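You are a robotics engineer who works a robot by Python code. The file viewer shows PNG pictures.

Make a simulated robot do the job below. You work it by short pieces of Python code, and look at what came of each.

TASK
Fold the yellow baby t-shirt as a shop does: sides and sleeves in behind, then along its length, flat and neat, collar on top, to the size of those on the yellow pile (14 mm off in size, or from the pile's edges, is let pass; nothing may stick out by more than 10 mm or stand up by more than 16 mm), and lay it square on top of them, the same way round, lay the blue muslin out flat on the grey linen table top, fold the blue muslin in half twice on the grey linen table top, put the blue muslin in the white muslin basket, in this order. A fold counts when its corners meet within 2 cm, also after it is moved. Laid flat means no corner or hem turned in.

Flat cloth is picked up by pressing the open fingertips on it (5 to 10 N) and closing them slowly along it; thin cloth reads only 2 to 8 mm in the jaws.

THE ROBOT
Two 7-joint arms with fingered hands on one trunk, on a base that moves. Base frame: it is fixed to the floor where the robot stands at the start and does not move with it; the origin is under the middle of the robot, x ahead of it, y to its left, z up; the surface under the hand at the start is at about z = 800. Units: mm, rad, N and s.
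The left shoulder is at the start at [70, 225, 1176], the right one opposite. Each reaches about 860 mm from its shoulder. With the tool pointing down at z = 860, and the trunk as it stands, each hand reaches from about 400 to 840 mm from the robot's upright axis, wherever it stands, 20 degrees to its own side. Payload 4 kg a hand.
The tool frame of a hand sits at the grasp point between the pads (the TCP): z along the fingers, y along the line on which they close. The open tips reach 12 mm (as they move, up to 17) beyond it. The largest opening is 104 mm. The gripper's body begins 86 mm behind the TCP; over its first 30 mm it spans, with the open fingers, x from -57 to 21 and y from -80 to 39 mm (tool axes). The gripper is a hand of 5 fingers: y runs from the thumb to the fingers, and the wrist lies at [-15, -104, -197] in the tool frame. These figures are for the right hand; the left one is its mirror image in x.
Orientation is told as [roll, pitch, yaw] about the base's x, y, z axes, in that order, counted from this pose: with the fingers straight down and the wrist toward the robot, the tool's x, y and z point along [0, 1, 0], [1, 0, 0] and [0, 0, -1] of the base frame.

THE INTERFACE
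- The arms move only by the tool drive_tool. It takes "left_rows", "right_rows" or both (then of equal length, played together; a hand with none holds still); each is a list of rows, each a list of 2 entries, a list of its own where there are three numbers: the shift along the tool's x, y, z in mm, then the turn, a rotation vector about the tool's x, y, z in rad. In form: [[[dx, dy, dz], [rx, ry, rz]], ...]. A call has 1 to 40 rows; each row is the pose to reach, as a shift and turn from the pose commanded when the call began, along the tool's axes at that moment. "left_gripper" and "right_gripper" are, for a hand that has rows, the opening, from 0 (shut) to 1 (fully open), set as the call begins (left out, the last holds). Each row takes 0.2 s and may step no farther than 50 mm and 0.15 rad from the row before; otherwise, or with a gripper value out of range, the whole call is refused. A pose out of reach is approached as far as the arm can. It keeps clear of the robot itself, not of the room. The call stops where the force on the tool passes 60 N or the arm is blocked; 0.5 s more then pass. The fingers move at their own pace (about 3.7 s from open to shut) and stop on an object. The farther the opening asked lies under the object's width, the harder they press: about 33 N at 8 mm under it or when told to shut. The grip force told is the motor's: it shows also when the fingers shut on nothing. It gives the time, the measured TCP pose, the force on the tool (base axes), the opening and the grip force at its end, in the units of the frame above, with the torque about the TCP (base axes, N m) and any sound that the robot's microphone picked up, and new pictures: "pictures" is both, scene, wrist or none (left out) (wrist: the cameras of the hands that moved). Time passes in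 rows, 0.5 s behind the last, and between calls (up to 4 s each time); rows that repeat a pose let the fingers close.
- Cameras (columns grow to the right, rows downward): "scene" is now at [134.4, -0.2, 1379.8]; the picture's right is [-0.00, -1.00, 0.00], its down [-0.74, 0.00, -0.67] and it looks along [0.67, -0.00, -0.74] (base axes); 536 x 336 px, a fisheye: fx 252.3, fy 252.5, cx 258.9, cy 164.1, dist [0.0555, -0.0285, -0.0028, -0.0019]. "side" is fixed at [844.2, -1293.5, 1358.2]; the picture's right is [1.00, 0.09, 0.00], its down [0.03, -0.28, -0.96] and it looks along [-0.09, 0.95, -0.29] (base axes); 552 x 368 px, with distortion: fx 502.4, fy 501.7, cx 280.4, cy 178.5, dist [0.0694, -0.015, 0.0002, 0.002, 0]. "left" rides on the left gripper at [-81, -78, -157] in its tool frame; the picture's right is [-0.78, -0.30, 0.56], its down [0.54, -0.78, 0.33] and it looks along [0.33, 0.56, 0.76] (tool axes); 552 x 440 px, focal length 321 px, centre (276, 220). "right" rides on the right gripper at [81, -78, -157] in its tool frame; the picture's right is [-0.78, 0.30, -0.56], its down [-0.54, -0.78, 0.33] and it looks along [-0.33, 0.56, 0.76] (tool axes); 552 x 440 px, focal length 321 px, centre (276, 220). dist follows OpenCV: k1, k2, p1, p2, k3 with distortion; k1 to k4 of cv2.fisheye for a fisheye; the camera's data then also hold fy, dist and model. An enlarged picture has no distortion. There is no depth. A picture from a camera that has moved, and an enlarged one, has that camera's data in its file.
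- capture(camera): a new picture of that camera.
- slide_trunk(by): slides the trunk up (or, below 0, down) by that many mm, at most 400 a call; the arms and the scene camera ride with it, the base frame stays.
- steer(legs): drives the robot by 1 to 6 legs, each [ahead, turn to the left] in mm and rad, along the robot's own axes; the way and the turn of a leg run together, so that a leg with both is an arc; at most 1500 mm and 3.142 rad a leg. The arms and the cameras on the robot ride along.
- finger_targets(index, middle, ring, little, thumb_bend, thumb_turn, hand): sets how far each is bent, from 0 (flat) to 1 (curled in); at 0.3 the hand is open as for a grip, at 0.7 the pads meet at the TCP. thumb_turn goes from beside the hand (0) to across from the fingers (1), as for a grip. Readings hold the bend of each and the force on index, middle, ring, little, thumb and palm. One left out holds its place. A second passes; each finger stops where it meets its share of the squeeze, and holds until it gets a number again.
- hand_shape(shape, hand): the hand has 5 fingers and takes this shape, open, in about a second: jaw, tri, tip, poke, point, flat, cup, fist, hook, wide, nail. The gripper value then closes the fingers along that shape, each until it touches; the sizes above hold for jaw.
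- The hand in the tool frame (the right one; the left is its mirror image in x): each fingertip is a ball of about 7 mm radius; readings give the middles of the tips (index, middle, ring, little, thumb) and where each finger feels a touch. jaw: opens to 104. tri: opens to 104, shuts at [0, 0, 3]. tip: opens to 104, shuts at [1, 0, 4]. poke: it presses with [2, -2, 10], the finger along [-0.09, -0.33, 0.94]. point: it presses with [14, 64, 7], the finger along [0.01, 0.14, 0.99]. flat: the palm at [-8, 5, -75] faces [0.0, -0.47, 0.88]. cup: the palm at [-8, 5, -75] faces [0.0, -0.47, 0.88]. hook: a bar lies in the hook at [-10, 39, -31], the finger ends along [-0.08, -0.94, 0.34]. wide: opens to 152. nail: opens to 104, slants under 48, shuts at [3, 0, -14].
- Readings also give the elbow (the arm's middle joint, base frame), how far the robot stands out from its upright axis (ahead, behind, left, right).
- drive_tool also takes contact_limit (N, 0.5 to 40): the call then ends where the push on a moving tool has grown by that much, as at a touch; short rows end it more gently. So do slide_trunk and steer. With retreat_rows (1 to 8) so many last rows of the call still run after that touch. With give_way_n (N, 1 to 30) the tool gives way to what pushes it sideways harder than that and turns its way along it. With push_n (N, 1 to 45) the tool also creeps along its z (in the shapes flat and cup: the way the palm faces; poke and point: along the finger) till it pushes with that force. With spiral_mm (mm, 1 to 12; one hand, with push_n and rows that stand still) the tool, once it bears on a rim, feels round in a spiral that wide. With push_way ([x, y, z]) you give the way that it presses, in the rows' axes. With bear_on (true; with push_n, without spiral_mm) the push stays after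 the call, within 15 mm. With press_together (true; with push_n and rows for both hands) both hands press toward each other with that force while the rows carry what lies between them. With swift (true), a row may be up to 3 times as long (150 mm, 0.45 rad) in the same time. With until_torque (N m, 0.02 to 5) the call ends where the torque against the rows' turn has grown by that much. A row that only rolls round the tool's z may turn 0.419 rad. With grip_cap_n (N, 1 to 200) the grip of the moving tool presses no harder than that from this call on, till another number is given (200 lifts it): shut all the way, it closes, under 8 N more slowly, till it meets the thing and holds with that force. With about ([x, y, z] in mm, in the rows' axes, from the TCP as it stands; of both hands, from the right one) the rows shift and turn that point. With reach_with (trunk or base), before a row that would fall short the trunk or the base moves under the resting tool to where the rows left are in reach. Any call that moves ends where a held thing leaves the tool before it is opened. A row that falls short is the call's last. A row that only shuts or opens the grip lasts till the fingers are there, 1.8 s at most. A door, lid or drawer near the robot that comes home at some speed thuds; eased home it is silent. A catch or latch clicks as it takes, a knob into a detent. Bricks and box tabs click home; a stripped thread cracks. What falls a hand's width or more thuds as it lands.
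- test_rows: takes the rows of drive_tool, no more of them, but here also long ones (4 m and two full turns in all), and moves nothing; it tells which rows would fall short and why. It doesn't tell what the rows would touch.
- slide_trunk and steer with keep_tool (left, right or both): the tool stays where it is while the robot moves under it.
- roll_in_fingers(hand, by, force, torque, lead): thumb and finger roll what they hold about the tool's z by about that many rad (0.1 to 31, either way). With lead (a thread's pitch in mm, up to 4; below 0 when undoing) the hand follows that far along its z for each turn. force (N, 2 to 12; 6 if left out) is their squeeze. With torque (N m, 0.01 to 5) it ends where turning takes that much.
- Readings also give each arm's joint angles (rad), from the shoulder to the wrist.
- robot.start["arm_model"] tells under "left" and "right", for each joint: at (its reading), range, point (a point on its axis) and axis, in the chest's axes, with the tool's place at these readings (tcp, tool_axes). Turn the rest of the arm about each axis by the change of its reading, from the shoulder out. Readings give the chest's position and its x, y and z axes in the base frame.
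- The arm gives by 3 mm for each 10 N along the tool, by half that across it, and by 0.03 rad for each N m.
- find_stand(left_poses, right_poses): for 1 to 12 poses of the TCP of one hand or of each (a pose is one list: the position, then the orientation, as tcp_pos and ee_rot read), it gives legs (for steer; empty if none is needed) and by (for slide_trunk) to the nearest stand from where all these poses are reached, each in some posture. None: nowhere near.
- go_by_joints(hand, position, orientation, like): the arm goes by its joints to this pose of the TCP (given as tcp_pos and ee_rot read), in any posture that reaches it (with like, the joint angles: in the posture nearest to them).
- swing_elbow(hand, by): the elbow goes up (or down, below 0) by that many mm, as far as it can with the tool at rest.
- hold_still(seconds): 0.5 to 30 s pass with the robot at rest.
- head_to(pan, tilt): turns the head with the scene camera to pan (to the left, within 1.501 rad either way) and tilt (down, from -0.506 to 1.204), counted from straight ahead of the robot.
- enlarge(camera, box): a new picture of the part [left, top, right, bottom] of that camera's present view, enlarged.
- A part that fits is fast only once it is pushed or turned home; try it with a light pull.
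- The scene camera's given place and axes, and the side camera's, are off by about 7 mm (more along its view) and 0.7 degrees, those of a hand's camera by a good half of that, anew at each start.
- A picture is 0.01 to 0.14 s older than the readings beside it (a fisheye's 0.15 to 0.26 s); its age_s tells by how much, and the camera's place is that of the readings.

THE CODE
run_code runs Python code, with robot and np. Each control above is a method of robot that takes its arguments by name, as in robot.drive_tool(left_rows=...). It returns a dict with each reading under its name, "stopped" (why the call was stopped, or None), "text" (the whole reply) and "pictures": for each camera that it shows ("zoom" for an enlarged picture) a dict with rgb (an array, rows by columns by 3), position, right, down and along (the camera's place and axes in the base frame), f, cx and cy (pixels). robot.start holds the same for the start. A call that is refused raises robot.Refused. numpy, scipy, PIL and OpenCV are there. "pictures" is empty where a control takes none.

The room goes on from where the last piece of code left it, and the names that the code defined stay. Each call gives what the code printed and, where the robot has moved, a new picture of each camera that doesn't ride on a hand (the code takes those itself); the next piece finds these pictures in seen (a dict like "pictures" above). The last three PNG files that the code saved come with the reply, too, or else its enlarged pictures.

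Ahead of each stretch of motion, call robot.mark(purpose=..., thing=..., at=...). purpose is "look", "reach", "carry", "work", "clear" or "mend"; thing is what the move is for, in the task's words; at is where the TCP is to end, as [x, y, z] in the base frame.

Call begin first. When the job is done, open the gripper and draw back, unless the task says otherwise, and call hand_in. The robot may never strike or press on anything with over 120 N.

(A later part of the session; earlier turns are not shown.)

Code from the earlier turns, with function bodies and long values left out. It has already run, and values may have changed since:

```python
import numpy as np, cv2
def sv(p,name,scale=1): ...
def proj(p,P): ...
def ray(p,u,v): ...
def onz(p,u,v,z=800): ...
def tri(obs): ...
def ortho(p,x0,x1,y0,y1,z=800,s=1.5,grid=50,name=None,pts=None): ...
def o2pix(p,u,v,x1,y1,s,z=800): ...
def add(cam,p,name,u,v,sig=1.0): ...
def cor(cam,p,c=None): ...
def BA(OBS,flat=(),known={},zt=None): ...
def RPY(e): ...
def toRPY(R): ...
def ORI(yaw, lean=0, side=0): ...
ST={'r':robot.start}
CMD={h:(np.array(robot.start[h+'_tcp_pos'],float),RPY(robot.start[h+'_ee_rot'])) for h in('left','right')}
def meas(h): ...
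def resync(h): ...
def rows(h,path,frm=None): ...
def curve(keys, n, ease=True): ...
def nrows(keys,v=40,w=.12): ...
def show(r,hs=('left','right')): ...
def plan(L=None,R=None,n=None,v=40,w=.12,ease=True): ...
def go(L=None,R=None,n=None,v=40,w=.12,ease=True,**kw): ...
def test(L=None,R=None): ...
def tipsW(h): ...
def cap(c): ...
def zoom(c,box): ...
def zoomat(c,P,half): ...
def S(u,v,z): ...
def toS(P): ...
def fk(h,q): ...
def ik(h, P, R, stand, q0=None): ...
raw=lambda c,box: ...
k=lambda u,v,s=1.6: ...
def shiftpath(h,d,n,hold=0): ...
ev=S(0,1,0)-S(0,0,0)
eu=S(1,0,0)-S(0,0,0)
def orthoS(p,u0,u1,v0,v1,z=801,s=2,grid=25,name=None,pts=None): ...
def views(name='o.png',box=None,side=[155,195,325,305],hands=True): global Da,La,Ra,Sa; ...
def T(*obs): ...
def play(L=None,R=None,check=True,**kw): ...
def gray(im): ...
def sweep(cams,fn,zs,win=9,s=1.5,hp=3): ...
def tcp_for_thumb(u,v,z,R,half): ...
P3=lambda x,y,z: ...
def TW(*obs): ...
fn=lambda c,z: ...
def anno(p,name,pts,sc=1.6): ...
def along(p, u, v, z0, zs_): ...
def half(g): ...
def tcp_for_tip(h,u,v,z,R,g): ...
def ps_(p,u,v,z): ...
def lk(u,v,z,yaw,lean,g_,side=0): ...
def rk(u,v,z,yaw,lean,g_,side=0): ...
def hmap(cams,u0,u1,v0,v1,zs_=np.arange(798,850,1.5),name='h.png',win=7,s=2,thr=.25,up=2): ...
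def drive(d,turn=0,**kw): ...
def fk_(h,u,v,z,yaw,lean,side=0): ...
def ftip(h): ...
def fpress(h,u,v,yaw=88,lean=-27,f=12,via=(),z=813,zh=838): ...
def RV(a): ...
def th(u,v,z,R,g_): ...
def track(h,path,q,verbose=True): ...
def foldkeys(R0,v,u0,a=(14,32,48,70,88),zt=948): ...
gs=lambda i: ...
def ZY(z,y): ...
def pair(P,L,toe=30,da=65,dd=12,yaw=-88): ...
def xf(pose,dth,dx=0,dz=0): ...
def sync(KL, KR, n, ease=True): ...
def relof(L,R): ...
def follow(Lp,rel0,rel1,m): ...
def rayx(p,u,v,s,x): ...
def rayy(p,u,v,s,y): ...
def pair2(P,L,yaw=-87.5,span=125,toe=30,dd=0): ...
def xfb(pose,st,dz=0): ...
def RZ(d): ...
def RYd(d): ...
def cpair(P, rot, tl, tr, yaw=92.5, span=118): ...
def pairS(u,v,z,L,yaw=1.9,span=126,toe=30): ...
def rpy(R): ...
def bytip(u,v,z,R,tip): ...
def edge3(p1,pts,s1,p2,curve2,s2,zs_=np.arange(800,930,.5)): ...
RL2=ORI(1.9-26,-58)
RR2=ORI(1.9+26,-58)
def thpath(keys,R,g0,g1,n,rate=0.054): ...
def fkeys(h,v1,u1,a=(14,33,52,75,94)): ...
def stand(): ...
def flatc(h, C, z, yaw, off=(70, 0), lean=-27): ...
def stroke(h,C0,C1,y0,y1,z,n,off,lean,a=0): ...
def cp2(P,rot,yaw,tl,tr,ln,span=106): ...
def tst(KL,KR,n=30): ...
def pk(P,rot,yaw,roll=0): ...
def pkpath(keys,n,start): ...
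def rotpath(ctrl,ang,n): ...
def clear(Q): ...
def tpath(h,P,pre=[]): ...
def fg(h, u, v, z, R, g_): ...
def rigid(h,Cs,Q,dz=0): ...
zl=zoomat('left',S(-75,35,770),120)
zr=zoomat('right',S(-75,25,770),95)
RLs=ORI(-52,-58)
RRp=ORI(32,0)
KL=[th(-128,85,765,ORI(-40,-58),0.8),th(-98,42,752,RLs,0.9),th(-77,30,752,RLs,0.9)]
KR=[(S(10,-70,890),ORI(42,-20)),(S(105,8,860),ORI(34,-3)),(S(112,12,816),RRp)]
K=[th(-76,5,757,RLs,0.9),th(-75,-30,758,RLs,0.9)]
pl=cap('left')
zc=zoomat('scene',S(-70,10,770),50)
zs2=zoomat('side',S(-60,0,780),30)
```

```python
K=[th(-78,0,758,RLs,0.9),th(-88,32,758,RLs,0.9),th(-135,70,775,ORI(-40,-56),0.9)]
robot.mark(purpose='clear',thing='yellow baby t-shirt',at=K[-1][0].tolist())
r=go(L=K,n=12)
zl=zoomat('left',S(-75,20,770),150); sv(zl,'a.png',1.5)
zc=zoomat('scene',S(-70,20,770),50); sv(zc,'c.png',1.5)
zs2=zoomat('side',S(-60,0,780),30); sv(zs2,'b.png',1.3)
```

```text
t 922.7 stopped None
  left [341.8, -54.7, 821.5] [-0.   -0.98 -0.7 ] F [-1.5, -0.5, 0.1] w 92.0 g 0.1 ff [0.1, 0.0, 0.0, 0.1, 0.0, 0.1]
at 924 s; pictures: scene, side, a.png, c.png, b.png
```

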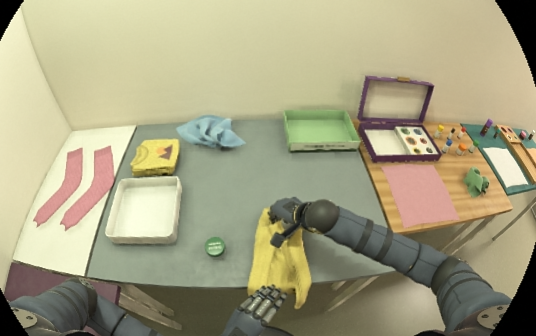

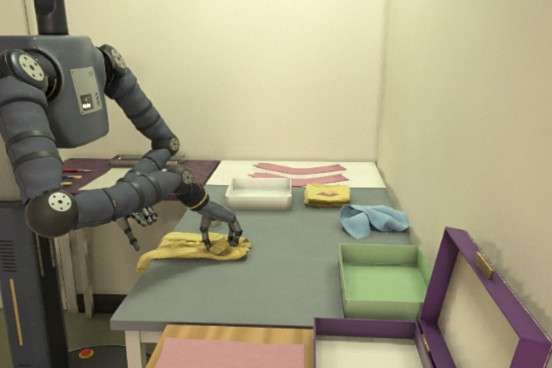

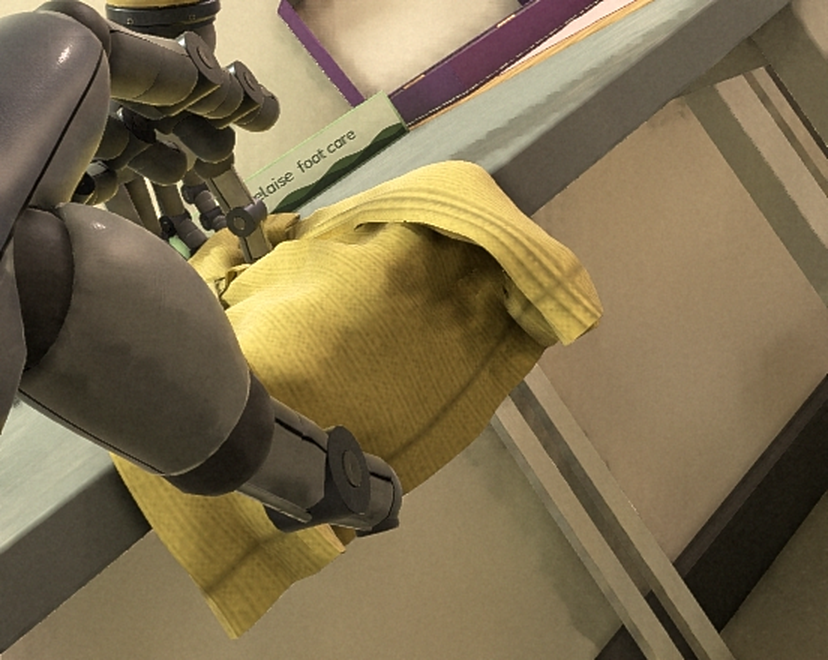

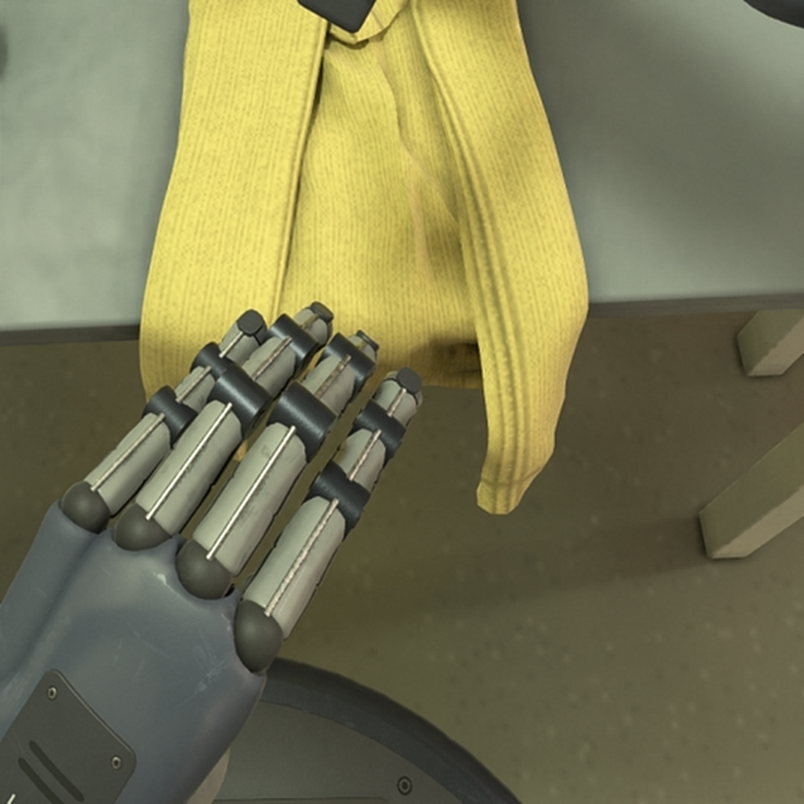

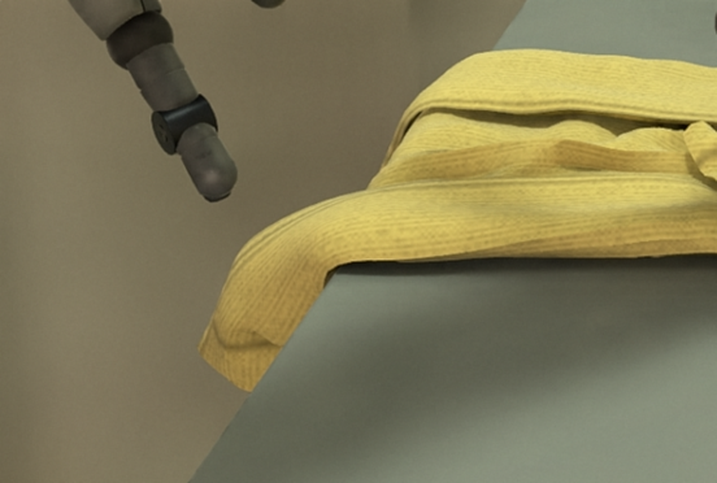

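```python
r=ST['r']; show(r); print(r['right_bend'],r['right_fingertips'])
zs2=zoomat('side',S(110,10,810),40); sv(zs2,'b.png',1.5)
pr=cap('right'); sv(pr,'a.png',1.5)
zc=zoomat('scene',S(110,10,810),50); sv(zc,'c.png',1.5)
```

```text
t 922.7 stopped None
  left [341.8, -54.7, 821.5] [-0.   -0.98 -0.7 ] F [-1.5, -0.5, 0.1] w 92.0 g 0.1 ff [0.1, 0.0, 0.0, 0.1, 0.0, 0.1]
  right [567.6, -87.8, 815.8] [-0.    0.    0.56] F [-0.6, 0.5, 3.7] w 48.3 g 2.8 ff [0.0, 0.0, 0.1, 0.1, 0.0, 0.0]
[0.53, 0.51, 0.53, 0.54, 0.53, 1.0] [[6.0, 29.6, 3.8], [-11.1, 32.2, 2.0], [-27.2, 30.4, 0.6], [-42.1, 30.4, -12.1], [0.6, -29.5, 2.9]]
at 924 s; pictures: b.png, a.png, c.png
```

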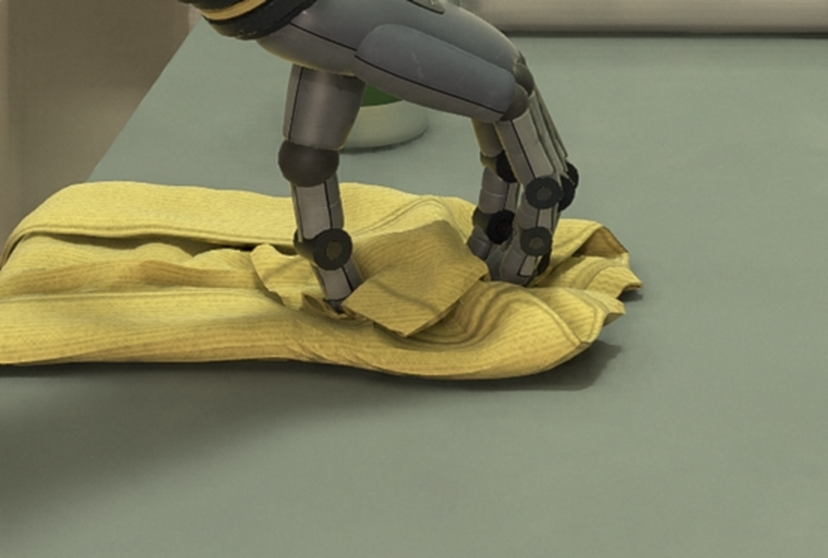

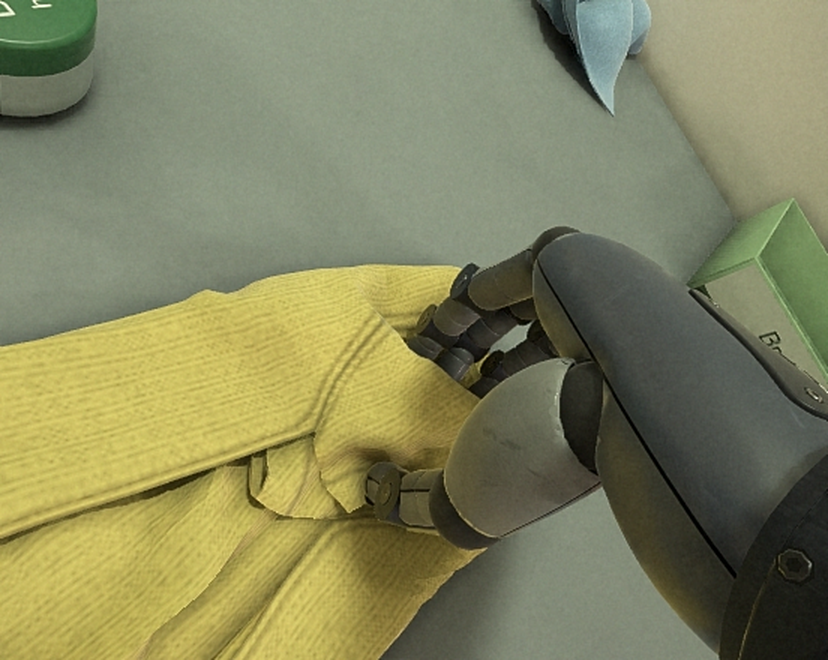

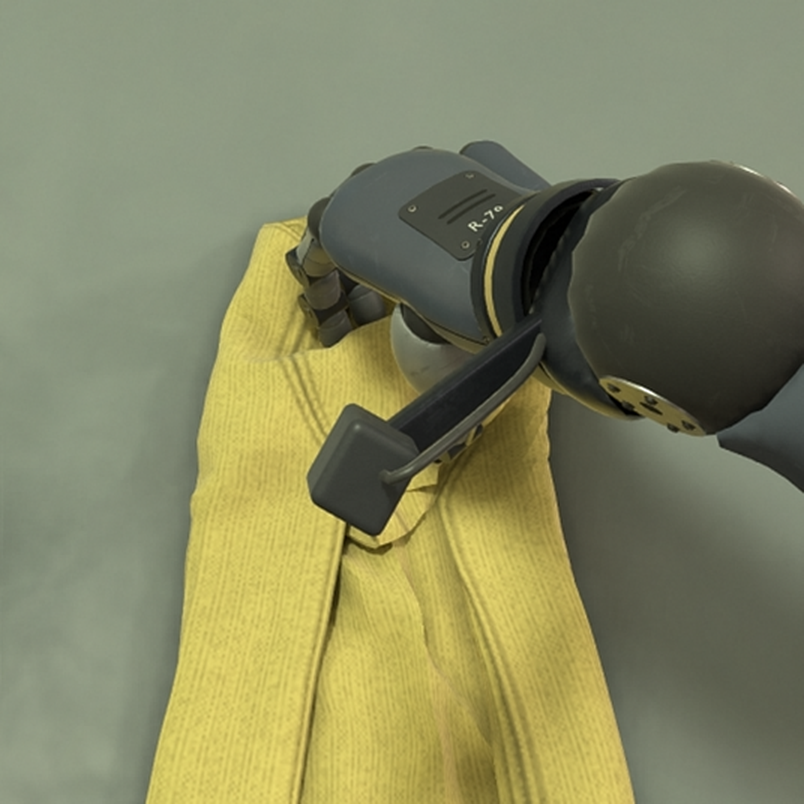

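```python
p0,R0=CMD['right']
robot.mark(purpose='mend',thing='yellow baby t-shirt',at=p0.tolist())
r=play(R=shiftpath('right',[0,0,0],3),rg=0.745)
print(toS(tipsW('right')).round(0))
d=41*(eu*np.cos(.07)-ev*np.sin(.07))
robot.mark(purpose='work',thing='yellow baby t-shirt',at=(p0+d).tolist())
r=go(R=[(p0+d,R0)],n=7)
print(toS(tipsW('right')).round(0))
robot.mark(purpose='clear',thing='yellow baby t-shirt',at=S(100,-50,890).tolist())
r=go(R=[(p0+d+[0,0,40],R0),(S(100,-60,895),ORI(42,-14))],n=7)
z=zoomat('scene',S(80,30,805),120); orthoS(z,-110,280,-120,200,805,2.2,name='b.png')
zs2=zoomat('side',S(70,20,800),60); sv(zs2,'c.png',1.5)
zl=zoomat('left',S(-70,20,790),150); sv(zl,'a.png',1.5)
```

```text
t 926.4 stopped None
  right [567.6, -87.3, 817.1] [-0.    0.    0.56] F [-0.7, 0.8, 1.7] w 61.2 g 2.6 ff [0.1, 0.0, 0.0, 0.0, 0.1, 0.0]
[[140.  36.]
 [154.  24.]
 [158.   7.]
 [165.  -5.]
 [ 83.  -4.]]
t 928.8 stopped None
  right [607.8, -89.3, 815.9] [0.   0.   0.56] F [-1.2, 1.2, 5.8] w 56.0 g 0.4 ff [0.1, 0.1, 0.0, 0.0, 0.1, 0.0]
[[178.  31.]
 [188.  18.]
 [191.   0.]
 [200. -11.]
 [120.  -8.]]
t 931.4 stopped None
  right [558.1, -160.0, 893.9] [-0.   -0.23  0.74] F [0.5, -1.6, -0.2] w 80.8 g 0.1 ff [0.1, 0.1, 0.0, 0.0, 0.0, 0.1]
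at 931 s; pictures: scene, side, b.png, c.png, a.png
```

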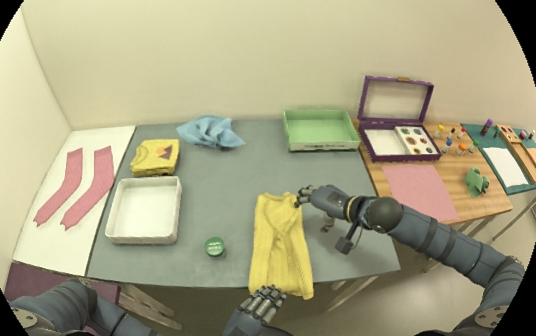

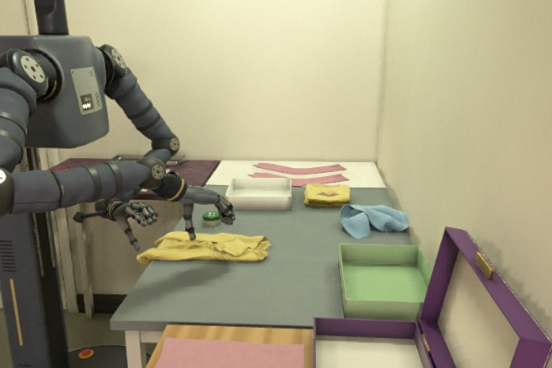

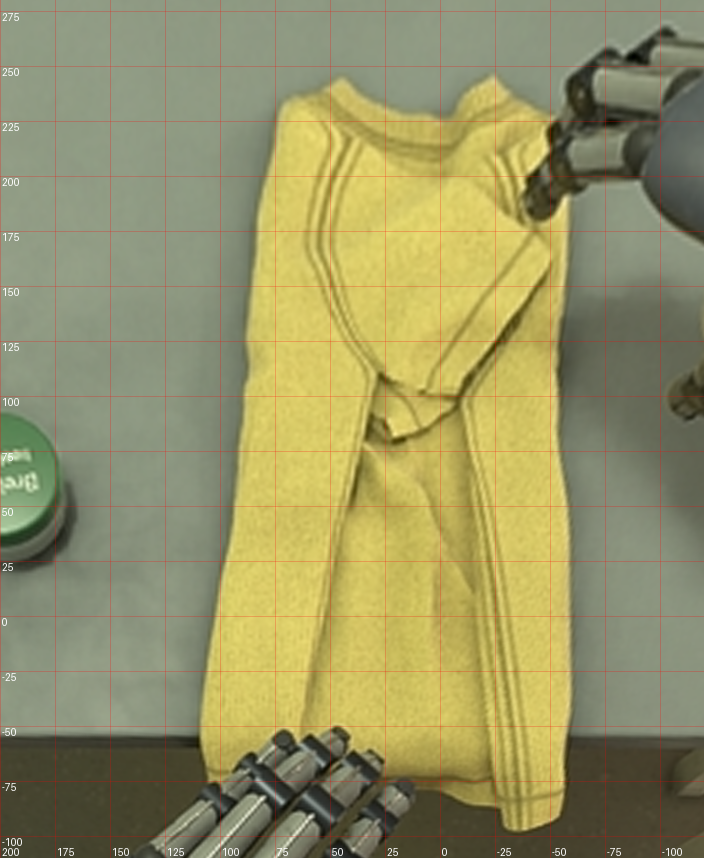

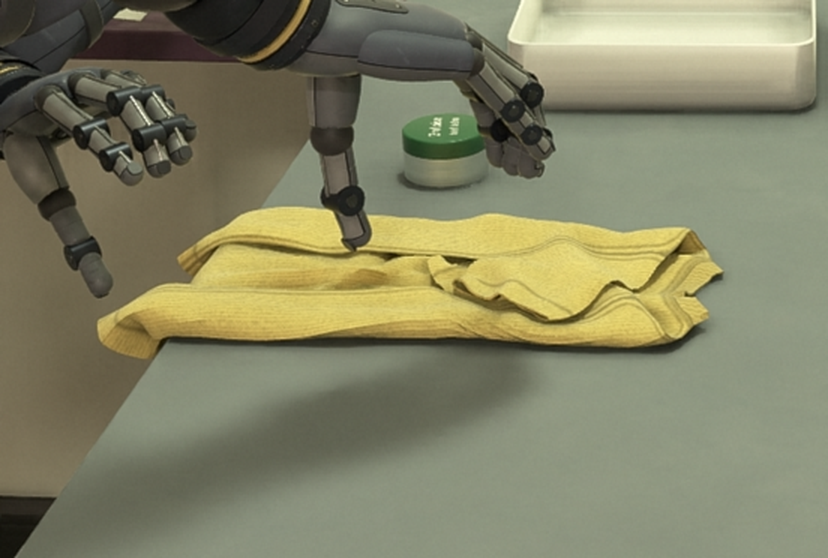

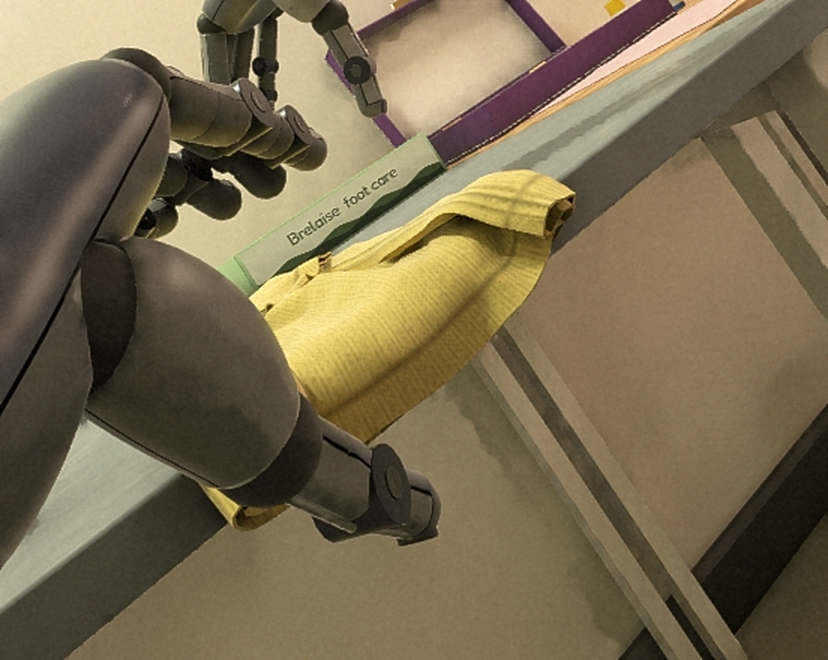

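```python
zr=zoomat('right',S(190,10,808),130); sv(zr,'a.png',1.5)
zc=zoomat('scene',S(180,10,810),38); sv(zc,'b.png',1.5)
zs2=zoomat('side',S(170,10,810),34); sv(zs2,'c.png',1.5)
```

```text
at 931 s; pictures: a.png, b.png, c.png
```

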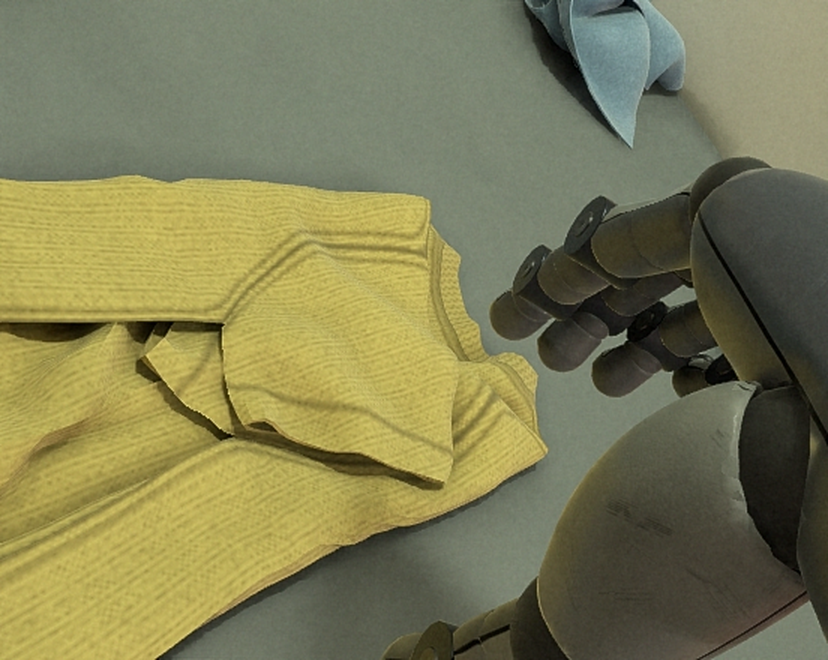

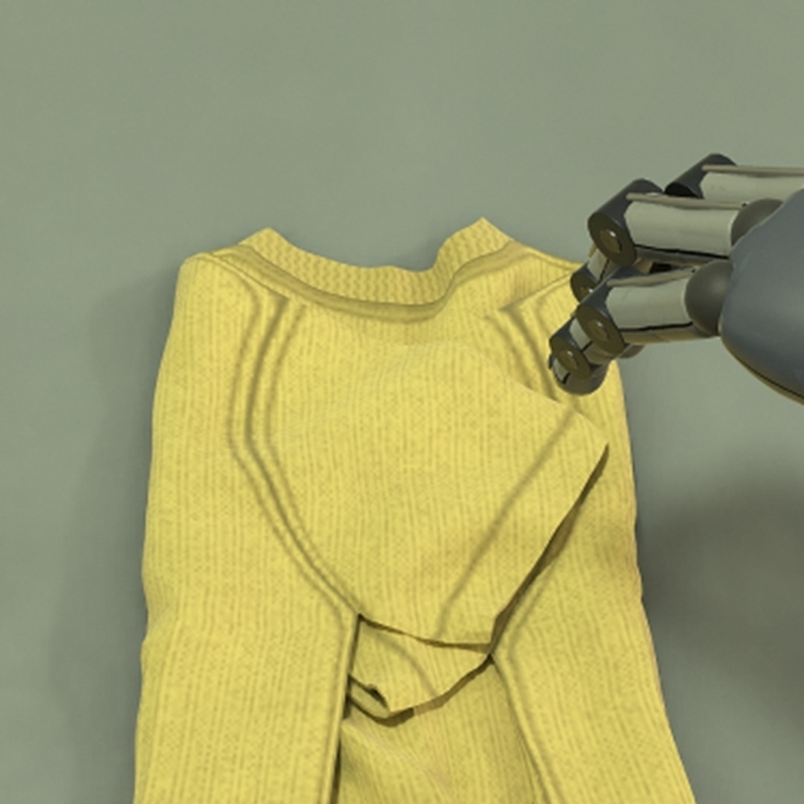

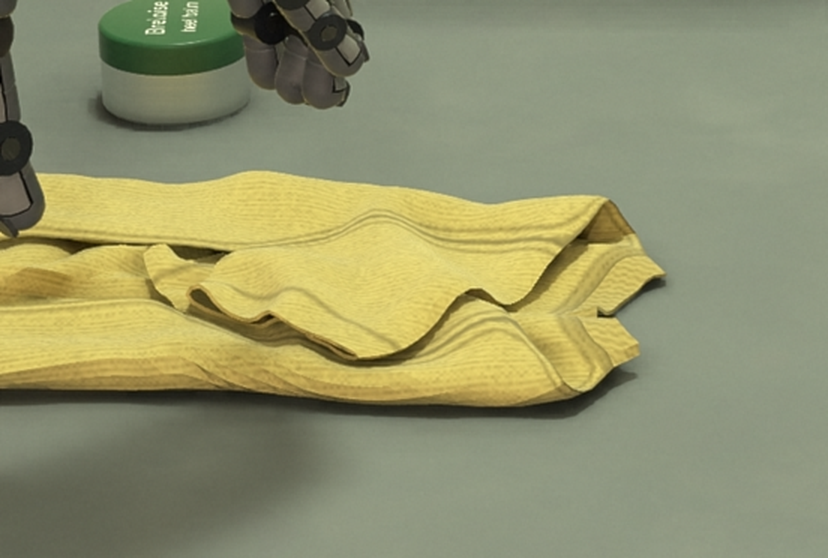

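```python
RLd=ORI(-34,-50); RRd=ORI(38,-50); g_=0.7
KL=[th(-100,85,822,RLd,0.8),th(-45,91,836,RLd,g_),th(-38,90,817,RLd,g_)]
KR=[(S(50,-85,890),ORI(42,-26)),(S(-5,-100,890),ORI(40,-40)),th(-45,-100,845,RRd,g_)]
print(tst(KL,KR,14))
robot.mark(purpose='reach',thing='yellow baby t-shirt',at=KL[-1][0].tolist())
r=play(**sync(KL,KR,14),lg=g_,rg=g_)
print(toS(tipsW('left')[4]).round(0),tipsW('left')[4,2].round(1))
K=[th(-39,58,815.5,RLd,g_)]
robot.mark(purpose='work',thing='yellow baby t-shirt',at=K[-1][0].tolist())
r=go(L=K,n=7)
z=zoomat('scene',S(80,30,805),120); orthoS(z,-110,280,-120,200,805,2.2,name='b.png')
zs2=zoomat('side',S(0,30,800),40); sv(zs2,'c.png',1.5)
pl=cap('left'); pr=cap('right'); sv(np.hstack([pl['rgb'],pr['rgb']]),'a.png',1.3)
```

```text
['every row is in reach']
t 934.7 stopped None
  left [438.5, -27.8, 852.0] [ 0.   -0.88 -0.59] F [-1.9, 0.2, 2.7] w 74.5 g 0.0 ff [0.0, 0.0, 0.1, 0.0, 0.0, 0.1]
  right [435.1, -188.1, 880.7] [ 0.   -0.86  0.66] F [-0.1, -1.7, 0.1] w 75.2 g 0.0 ff [0.1, 0.0, 0.1, 0.1, 0.0, 0.0]
[-37.  91.] 815.8
t 936.4 stopped None
  left [438.4, -60.0, 850.8] [ 0.   -0.88 -0.59] F [-0.9, 1.0, 1.1] w 74.5 g 0.0 ff [0.1, 0.0, 0.0, 0.0, 0.0, 0.0]
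at 937 s; pictures: scene, side, b.png, c.png, a.png
```

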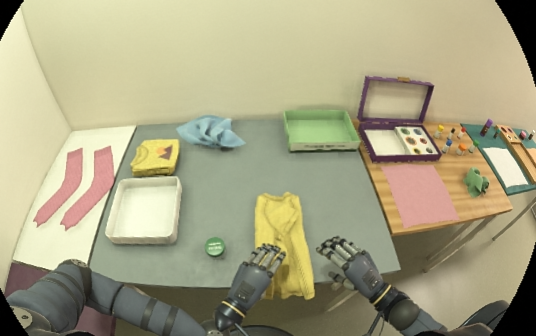

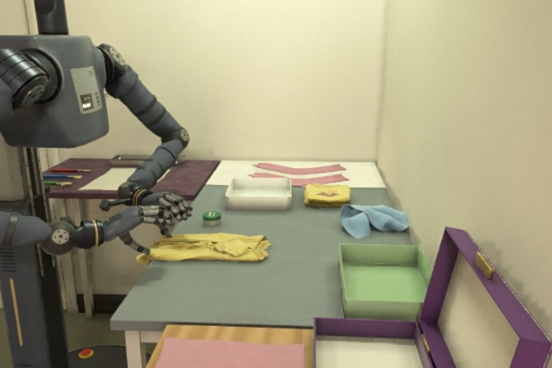

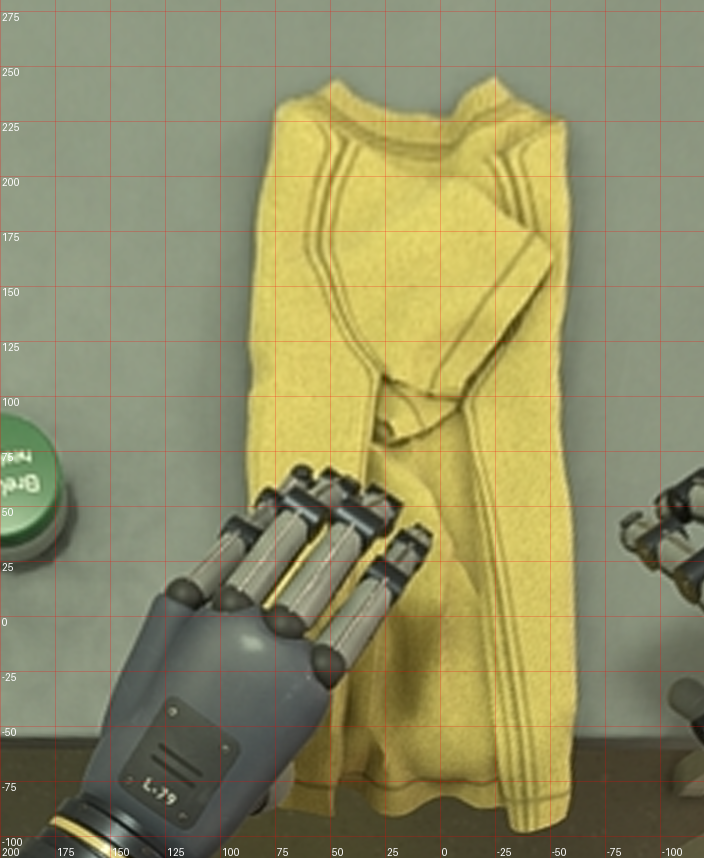

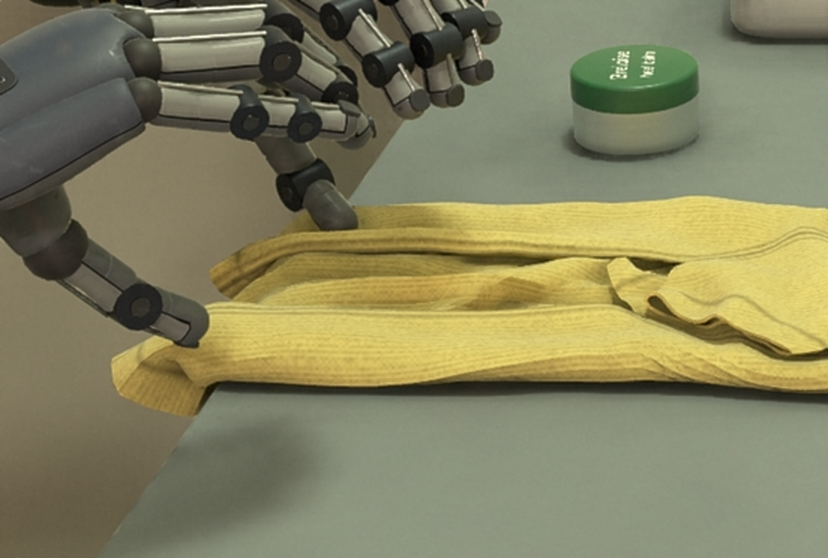

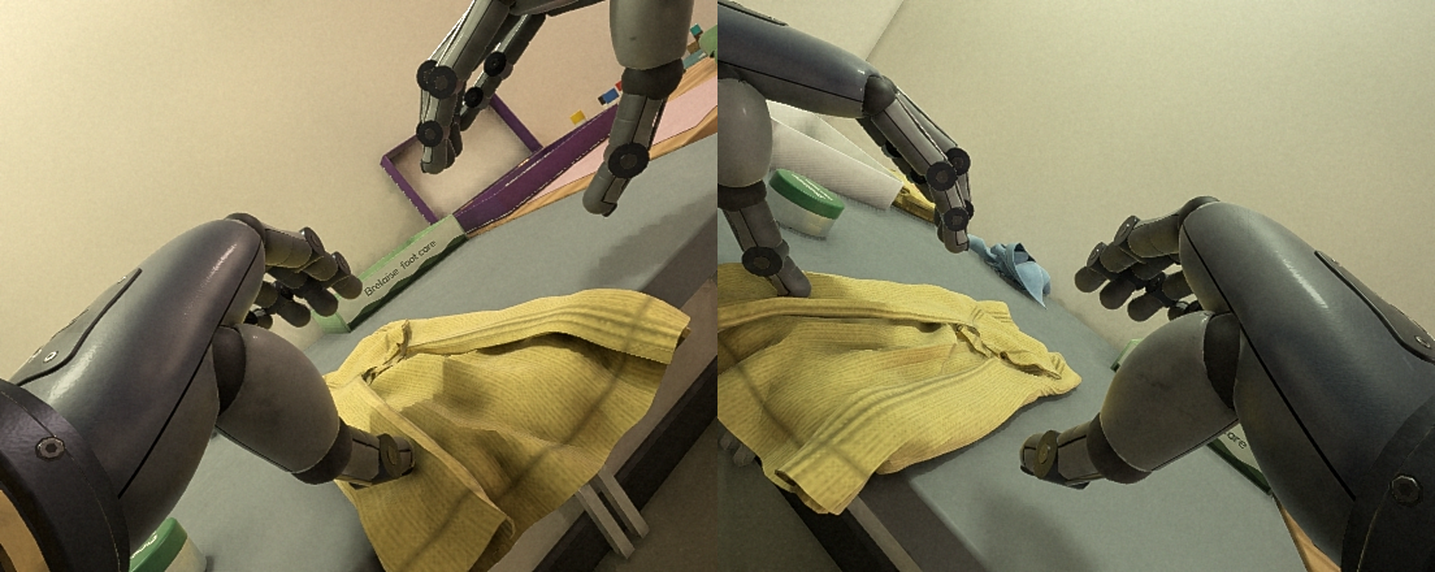

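```python
KL=[th(-42,60,835,RLd,g_),th(-125,110,815,RL2,0.8)]
KR=[th(-42,-65,842,RRd,g_),th(-40,-46,832,RRd,g_)]
robot.mark(purpose='reach',thing='yellow baby t-shirt',at=KR[-1][0].tolist())
r=play(**sync(KL,KR,10),lg=0.85)
z=zoomat('scene',S(80,30,805),120); orthoS(z,-110,280,-120,200,805,2.2,name='b.png')
zs2=zoomat('side',S(0,30,800),40); sv(zs2,'c.png',1.5)
pl=cap('left'); pr=cap('right'); sv(np.hstack([pl['rgb'],pr['rgb']]),'a.png',1.3)
```

```text
t 939.0 stopped None
  left [350.2, -5.8, 857.6] [-0.   -1.02 -0.42] F [0.1, -1.6, 2.3] w 90.3 g 0.1 ff [0.0, 0.0, 0.0, 0.1, 0.0, 0.0]
  right [437.5, -134.6, 867.1] [ 0.   -0.86  0.66] F [0.8, -1.9, 0.4] w 75.2 g 0.1 ff [0.1, 0.1, 0.0, 0.0, 0.0, 0.0]
at 939 s; pictures: scene, side, b.png, c.png, a.png
```

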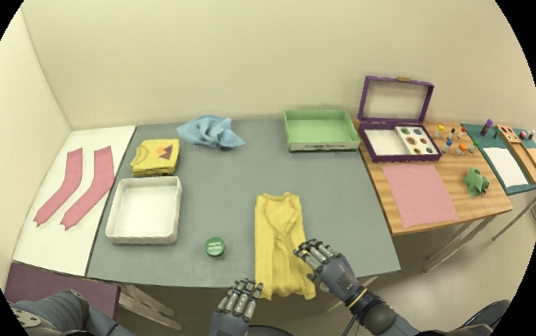

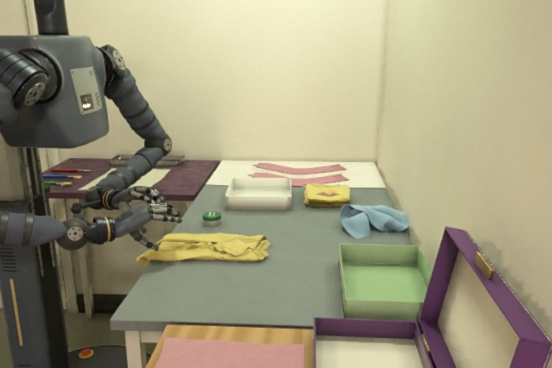

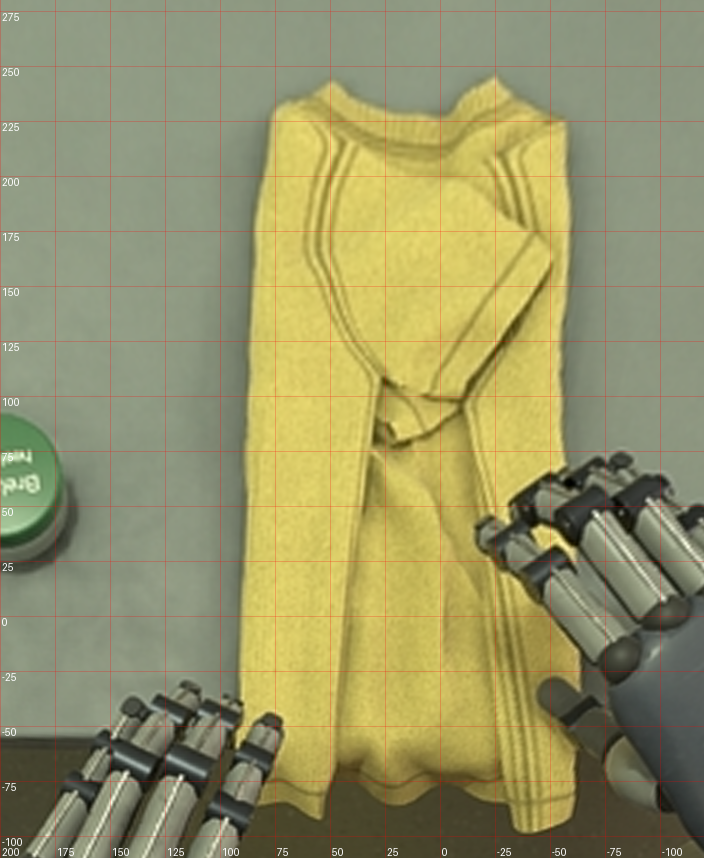

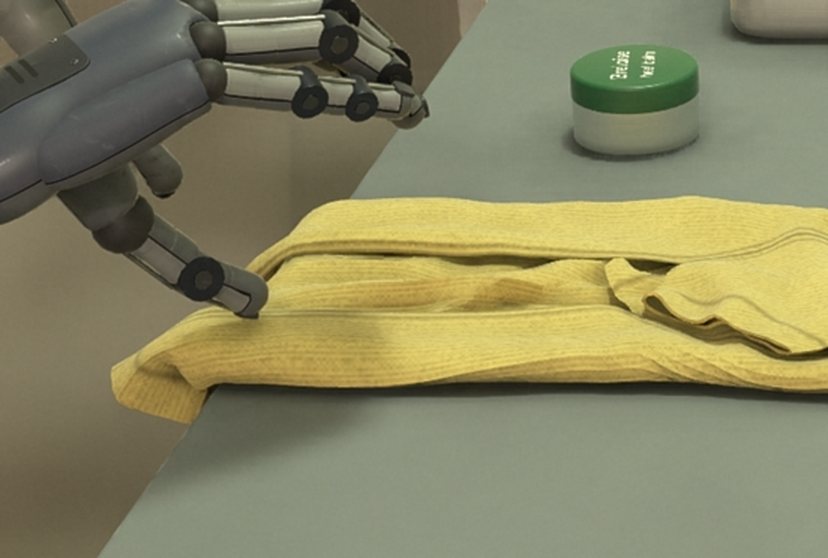

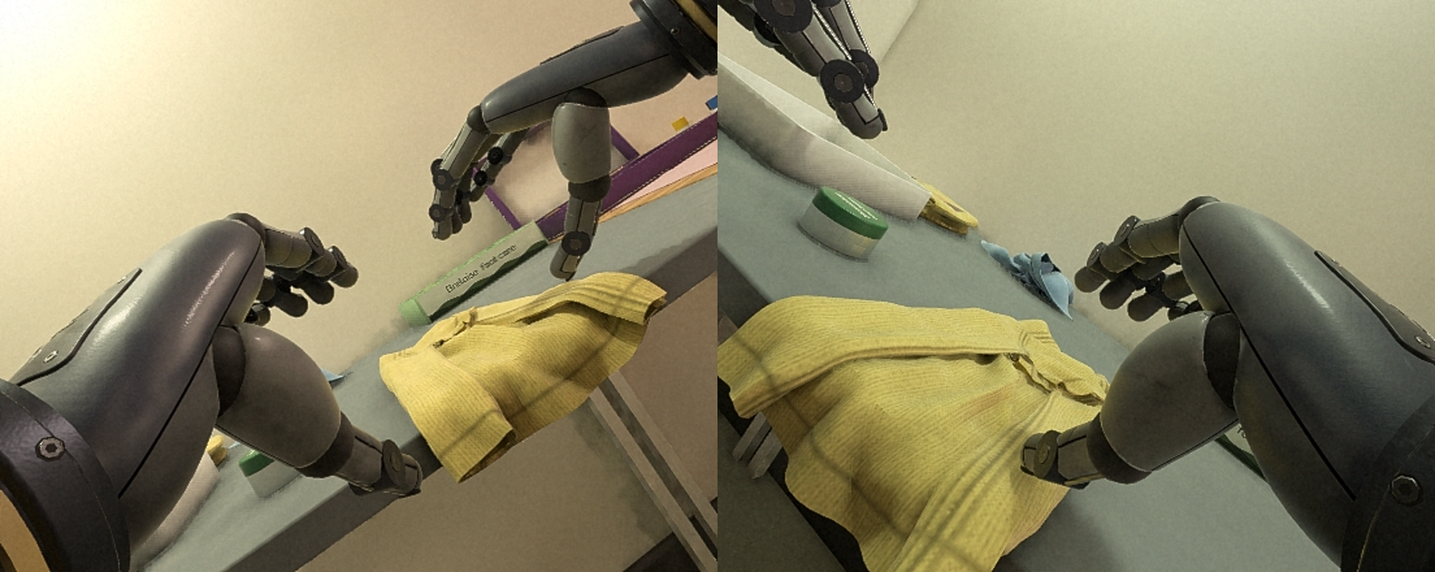

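```python
KR=[th(-85,-52,830,RRd,0.6),th(-128,-52,792,RR2,0.5)]
robot.mark(purpose='reach',thing='yellow baby t-shirt',at=KR[-1][0].tolist())
print(tpath('right',curve([CMD['right']]+KR,8)))
r=go(R=KR,n=9,rg=0.5)
zl=zoomat('left',S(-80,-30,790),75); sv(zl,'a.png',1.5)
zr=zoomat('right',S(-80,-10,790),130); sv(zr,'b.png',1.5)
zs2=zoomat('side',S(-70,-20,790),22); sv(zs2,'c.png',1.5)
```

```text
['every row is in reach']
t 941.2 stopped None
  right [342.9, -152.8, 821.7] [-0.01 -1.    0.49] F [1.1, -1.1, -0.2] w 51.4 g 0.1 ff [0.0, 0.1, 0.1, 0.1, 0.0, 0.1]
at 941 s; pictures: scene, side, a.png, b.png, c.png
```

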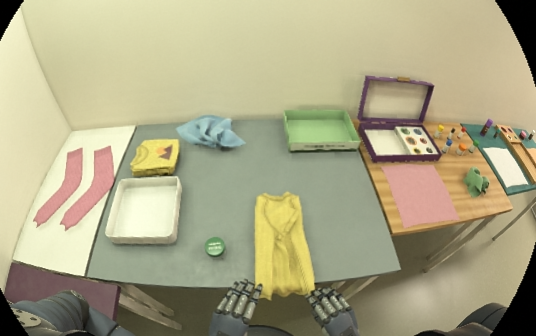

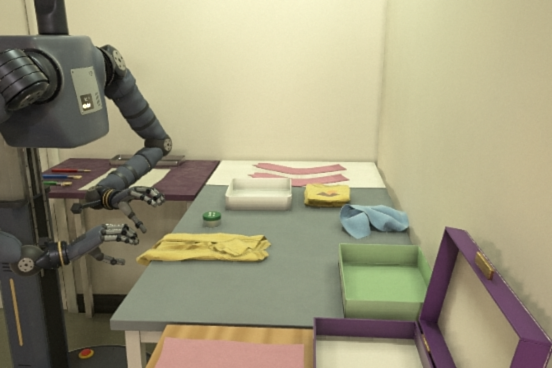

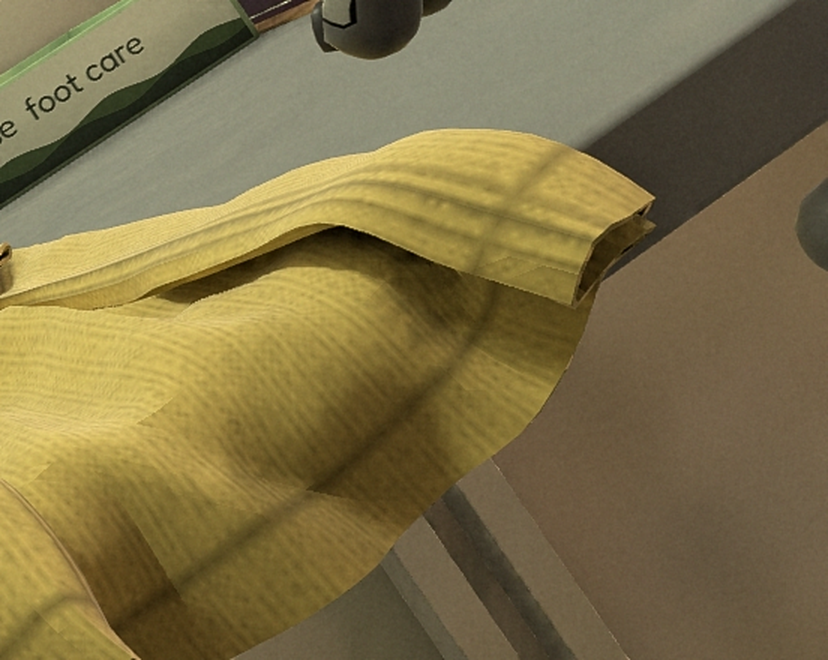

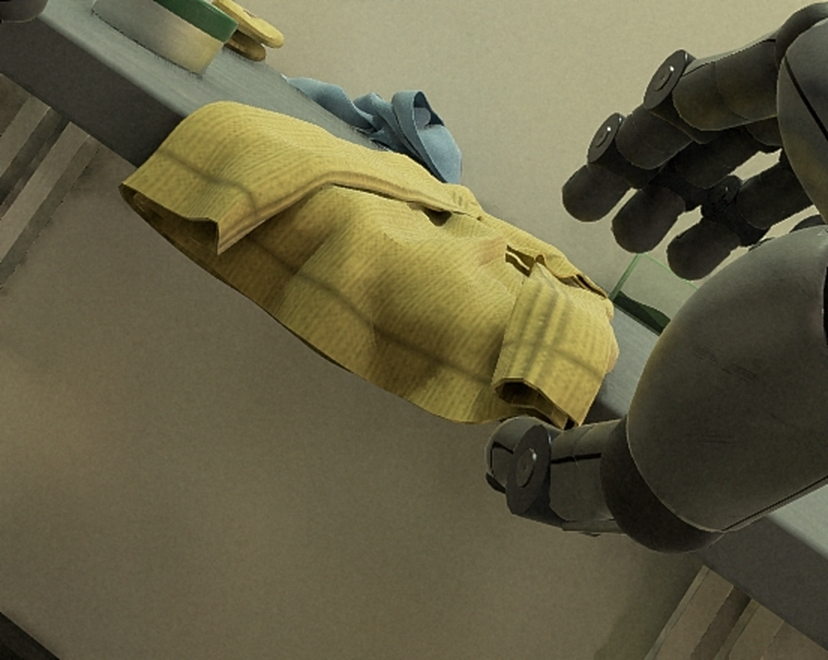

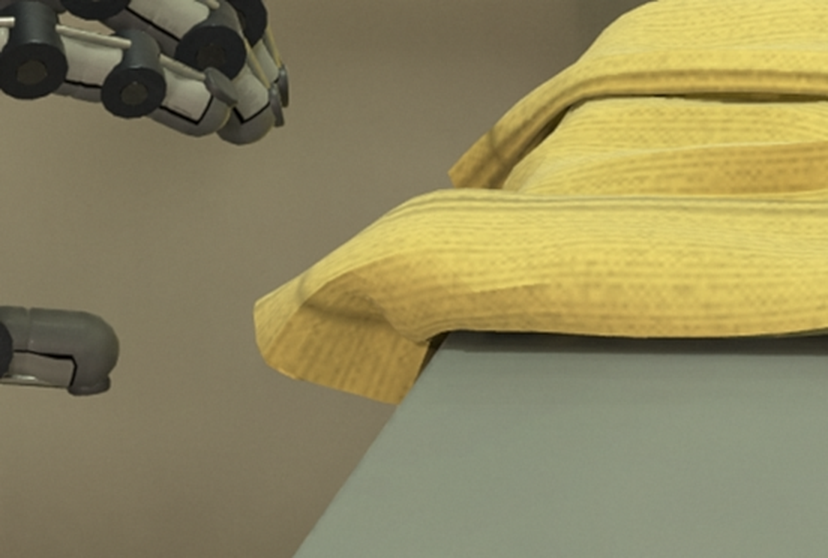

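```python
print('inner tip',T((zl,575,304,1.5),(zr,494,386,1.5)))
print('top lip',T((zl,594,240,1.5),(zr,506,378,1.5)))
print('outer lip',T((zl,654,200,1.5),(zr,566,411,1.5)))
print('stitch inner',T((zl,480,275,1.5),(zr,505,345,1.5)))
print('L corner',T((zr,220,253,1.5),(zs2,450,180,1.5)))
zc=zoomat('scene',S(-70,15,790),42); sv(zc,'c.png',1.5)
edge3(zl,[(330,615),(390,550),(450,490),(520,430),(565,370),(595,300)],1.5,zr,[(300,340),(400,395),(470,424),(510,420),(560,425),(582,425)],1.5,np.arange(740,830,.5))
print(toS(tipsW('right')).round(0),tipsW('right')[:,2].round(0))
```

```text
inner tip (array([-91. , -37.6, 791.4]), array([1.5, 1.5]))
top lip (array([-99.9, -40. , 798.8]), array([0.6, 0.6]))
outer lip (array([-93.4, -56.9, 797.7]), array([1., 1.]))
stitch inner (array([-81.1, -33.3, 800.2]), array([1.5, 1.5]))
L corner (array([-83.5,  48.4, 779. ]), array([1.4, 1.4]))
(330, 615) [-75.  18. 766.] 5.7
(390, 550) [-80.   6. 771.] 0.1
(450, 490) [-77. -10. 772.] 0.2
(520, 430) [-83. -23. 776.] 0.5
(565, 370) [-80. -36. 778.] 0.2
(595, 300) [-83. -46. 786.] 0.9
[[ -99.  -31.]
 [ -90.  -46.]
 [ -87.  -62.]
 [ -89.  -80.]
 [-130.  -53.]] [848. 848. 849. 859. 792.]
at 941 s; pictures: c.png
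```

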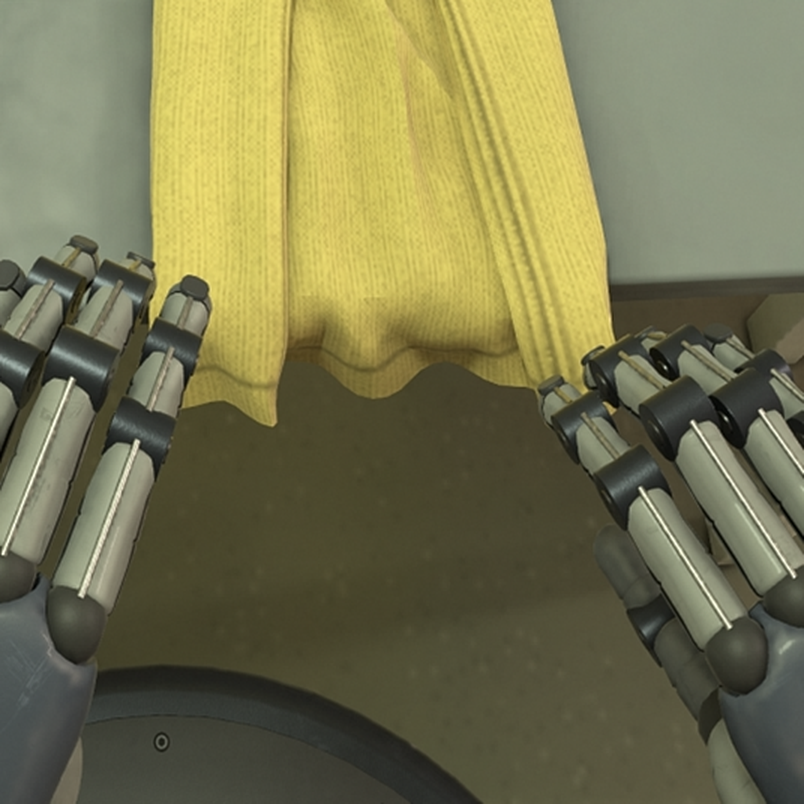

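```python
K=[th(-106,-44,781,RR2,0.5),th(-88,-42,784,RR2,0.5)]
robot.mark(purpose='reach',thing='yellow baby t-shirt',at=th(-79,-42,808,RR2,0)[0].tolist())
r=go(R=K,n=6)
P=thpath([(-88,-42,784),(-81,-42,794),(-79,-42,808)],RR2,0.5,0.0,10)
r=play(R=P+[P[-1]],rg=0,grip_cap_n=14)
zl=zoomat('left',S(-80,-30,800),85); sv(zl,'a.png',1.5)
zr=zoomat('right',S(-70,-20,800),130); sv(zr,'b.png',1.5)
zs2=zoomat('side',S(-70,-20,800),25); sv(zs2,'c.png',1.5)
```

```text
t 942.7 stopped None
  right [382.8, -141.2, 813.0] [-0.01 -1.    0.49] F [0.8, -1.3, -1.8] w 51.4 g 0.1 ff [0.1, 0.0, 0.0, 0.1, 0.0, 0.0]
t 945.4 stopped None
  right [379.4, -147.7, 814.9] [-0.01 -1.    0.49] F [-1.1, -1.3, -0.4] w 0.0 g 12.5 ff [0.1, 0.1, 0.0, 0.0, 0.0, 0.0]
at 946 s; pictures: scene, side, a.png, b.png, c.png
```

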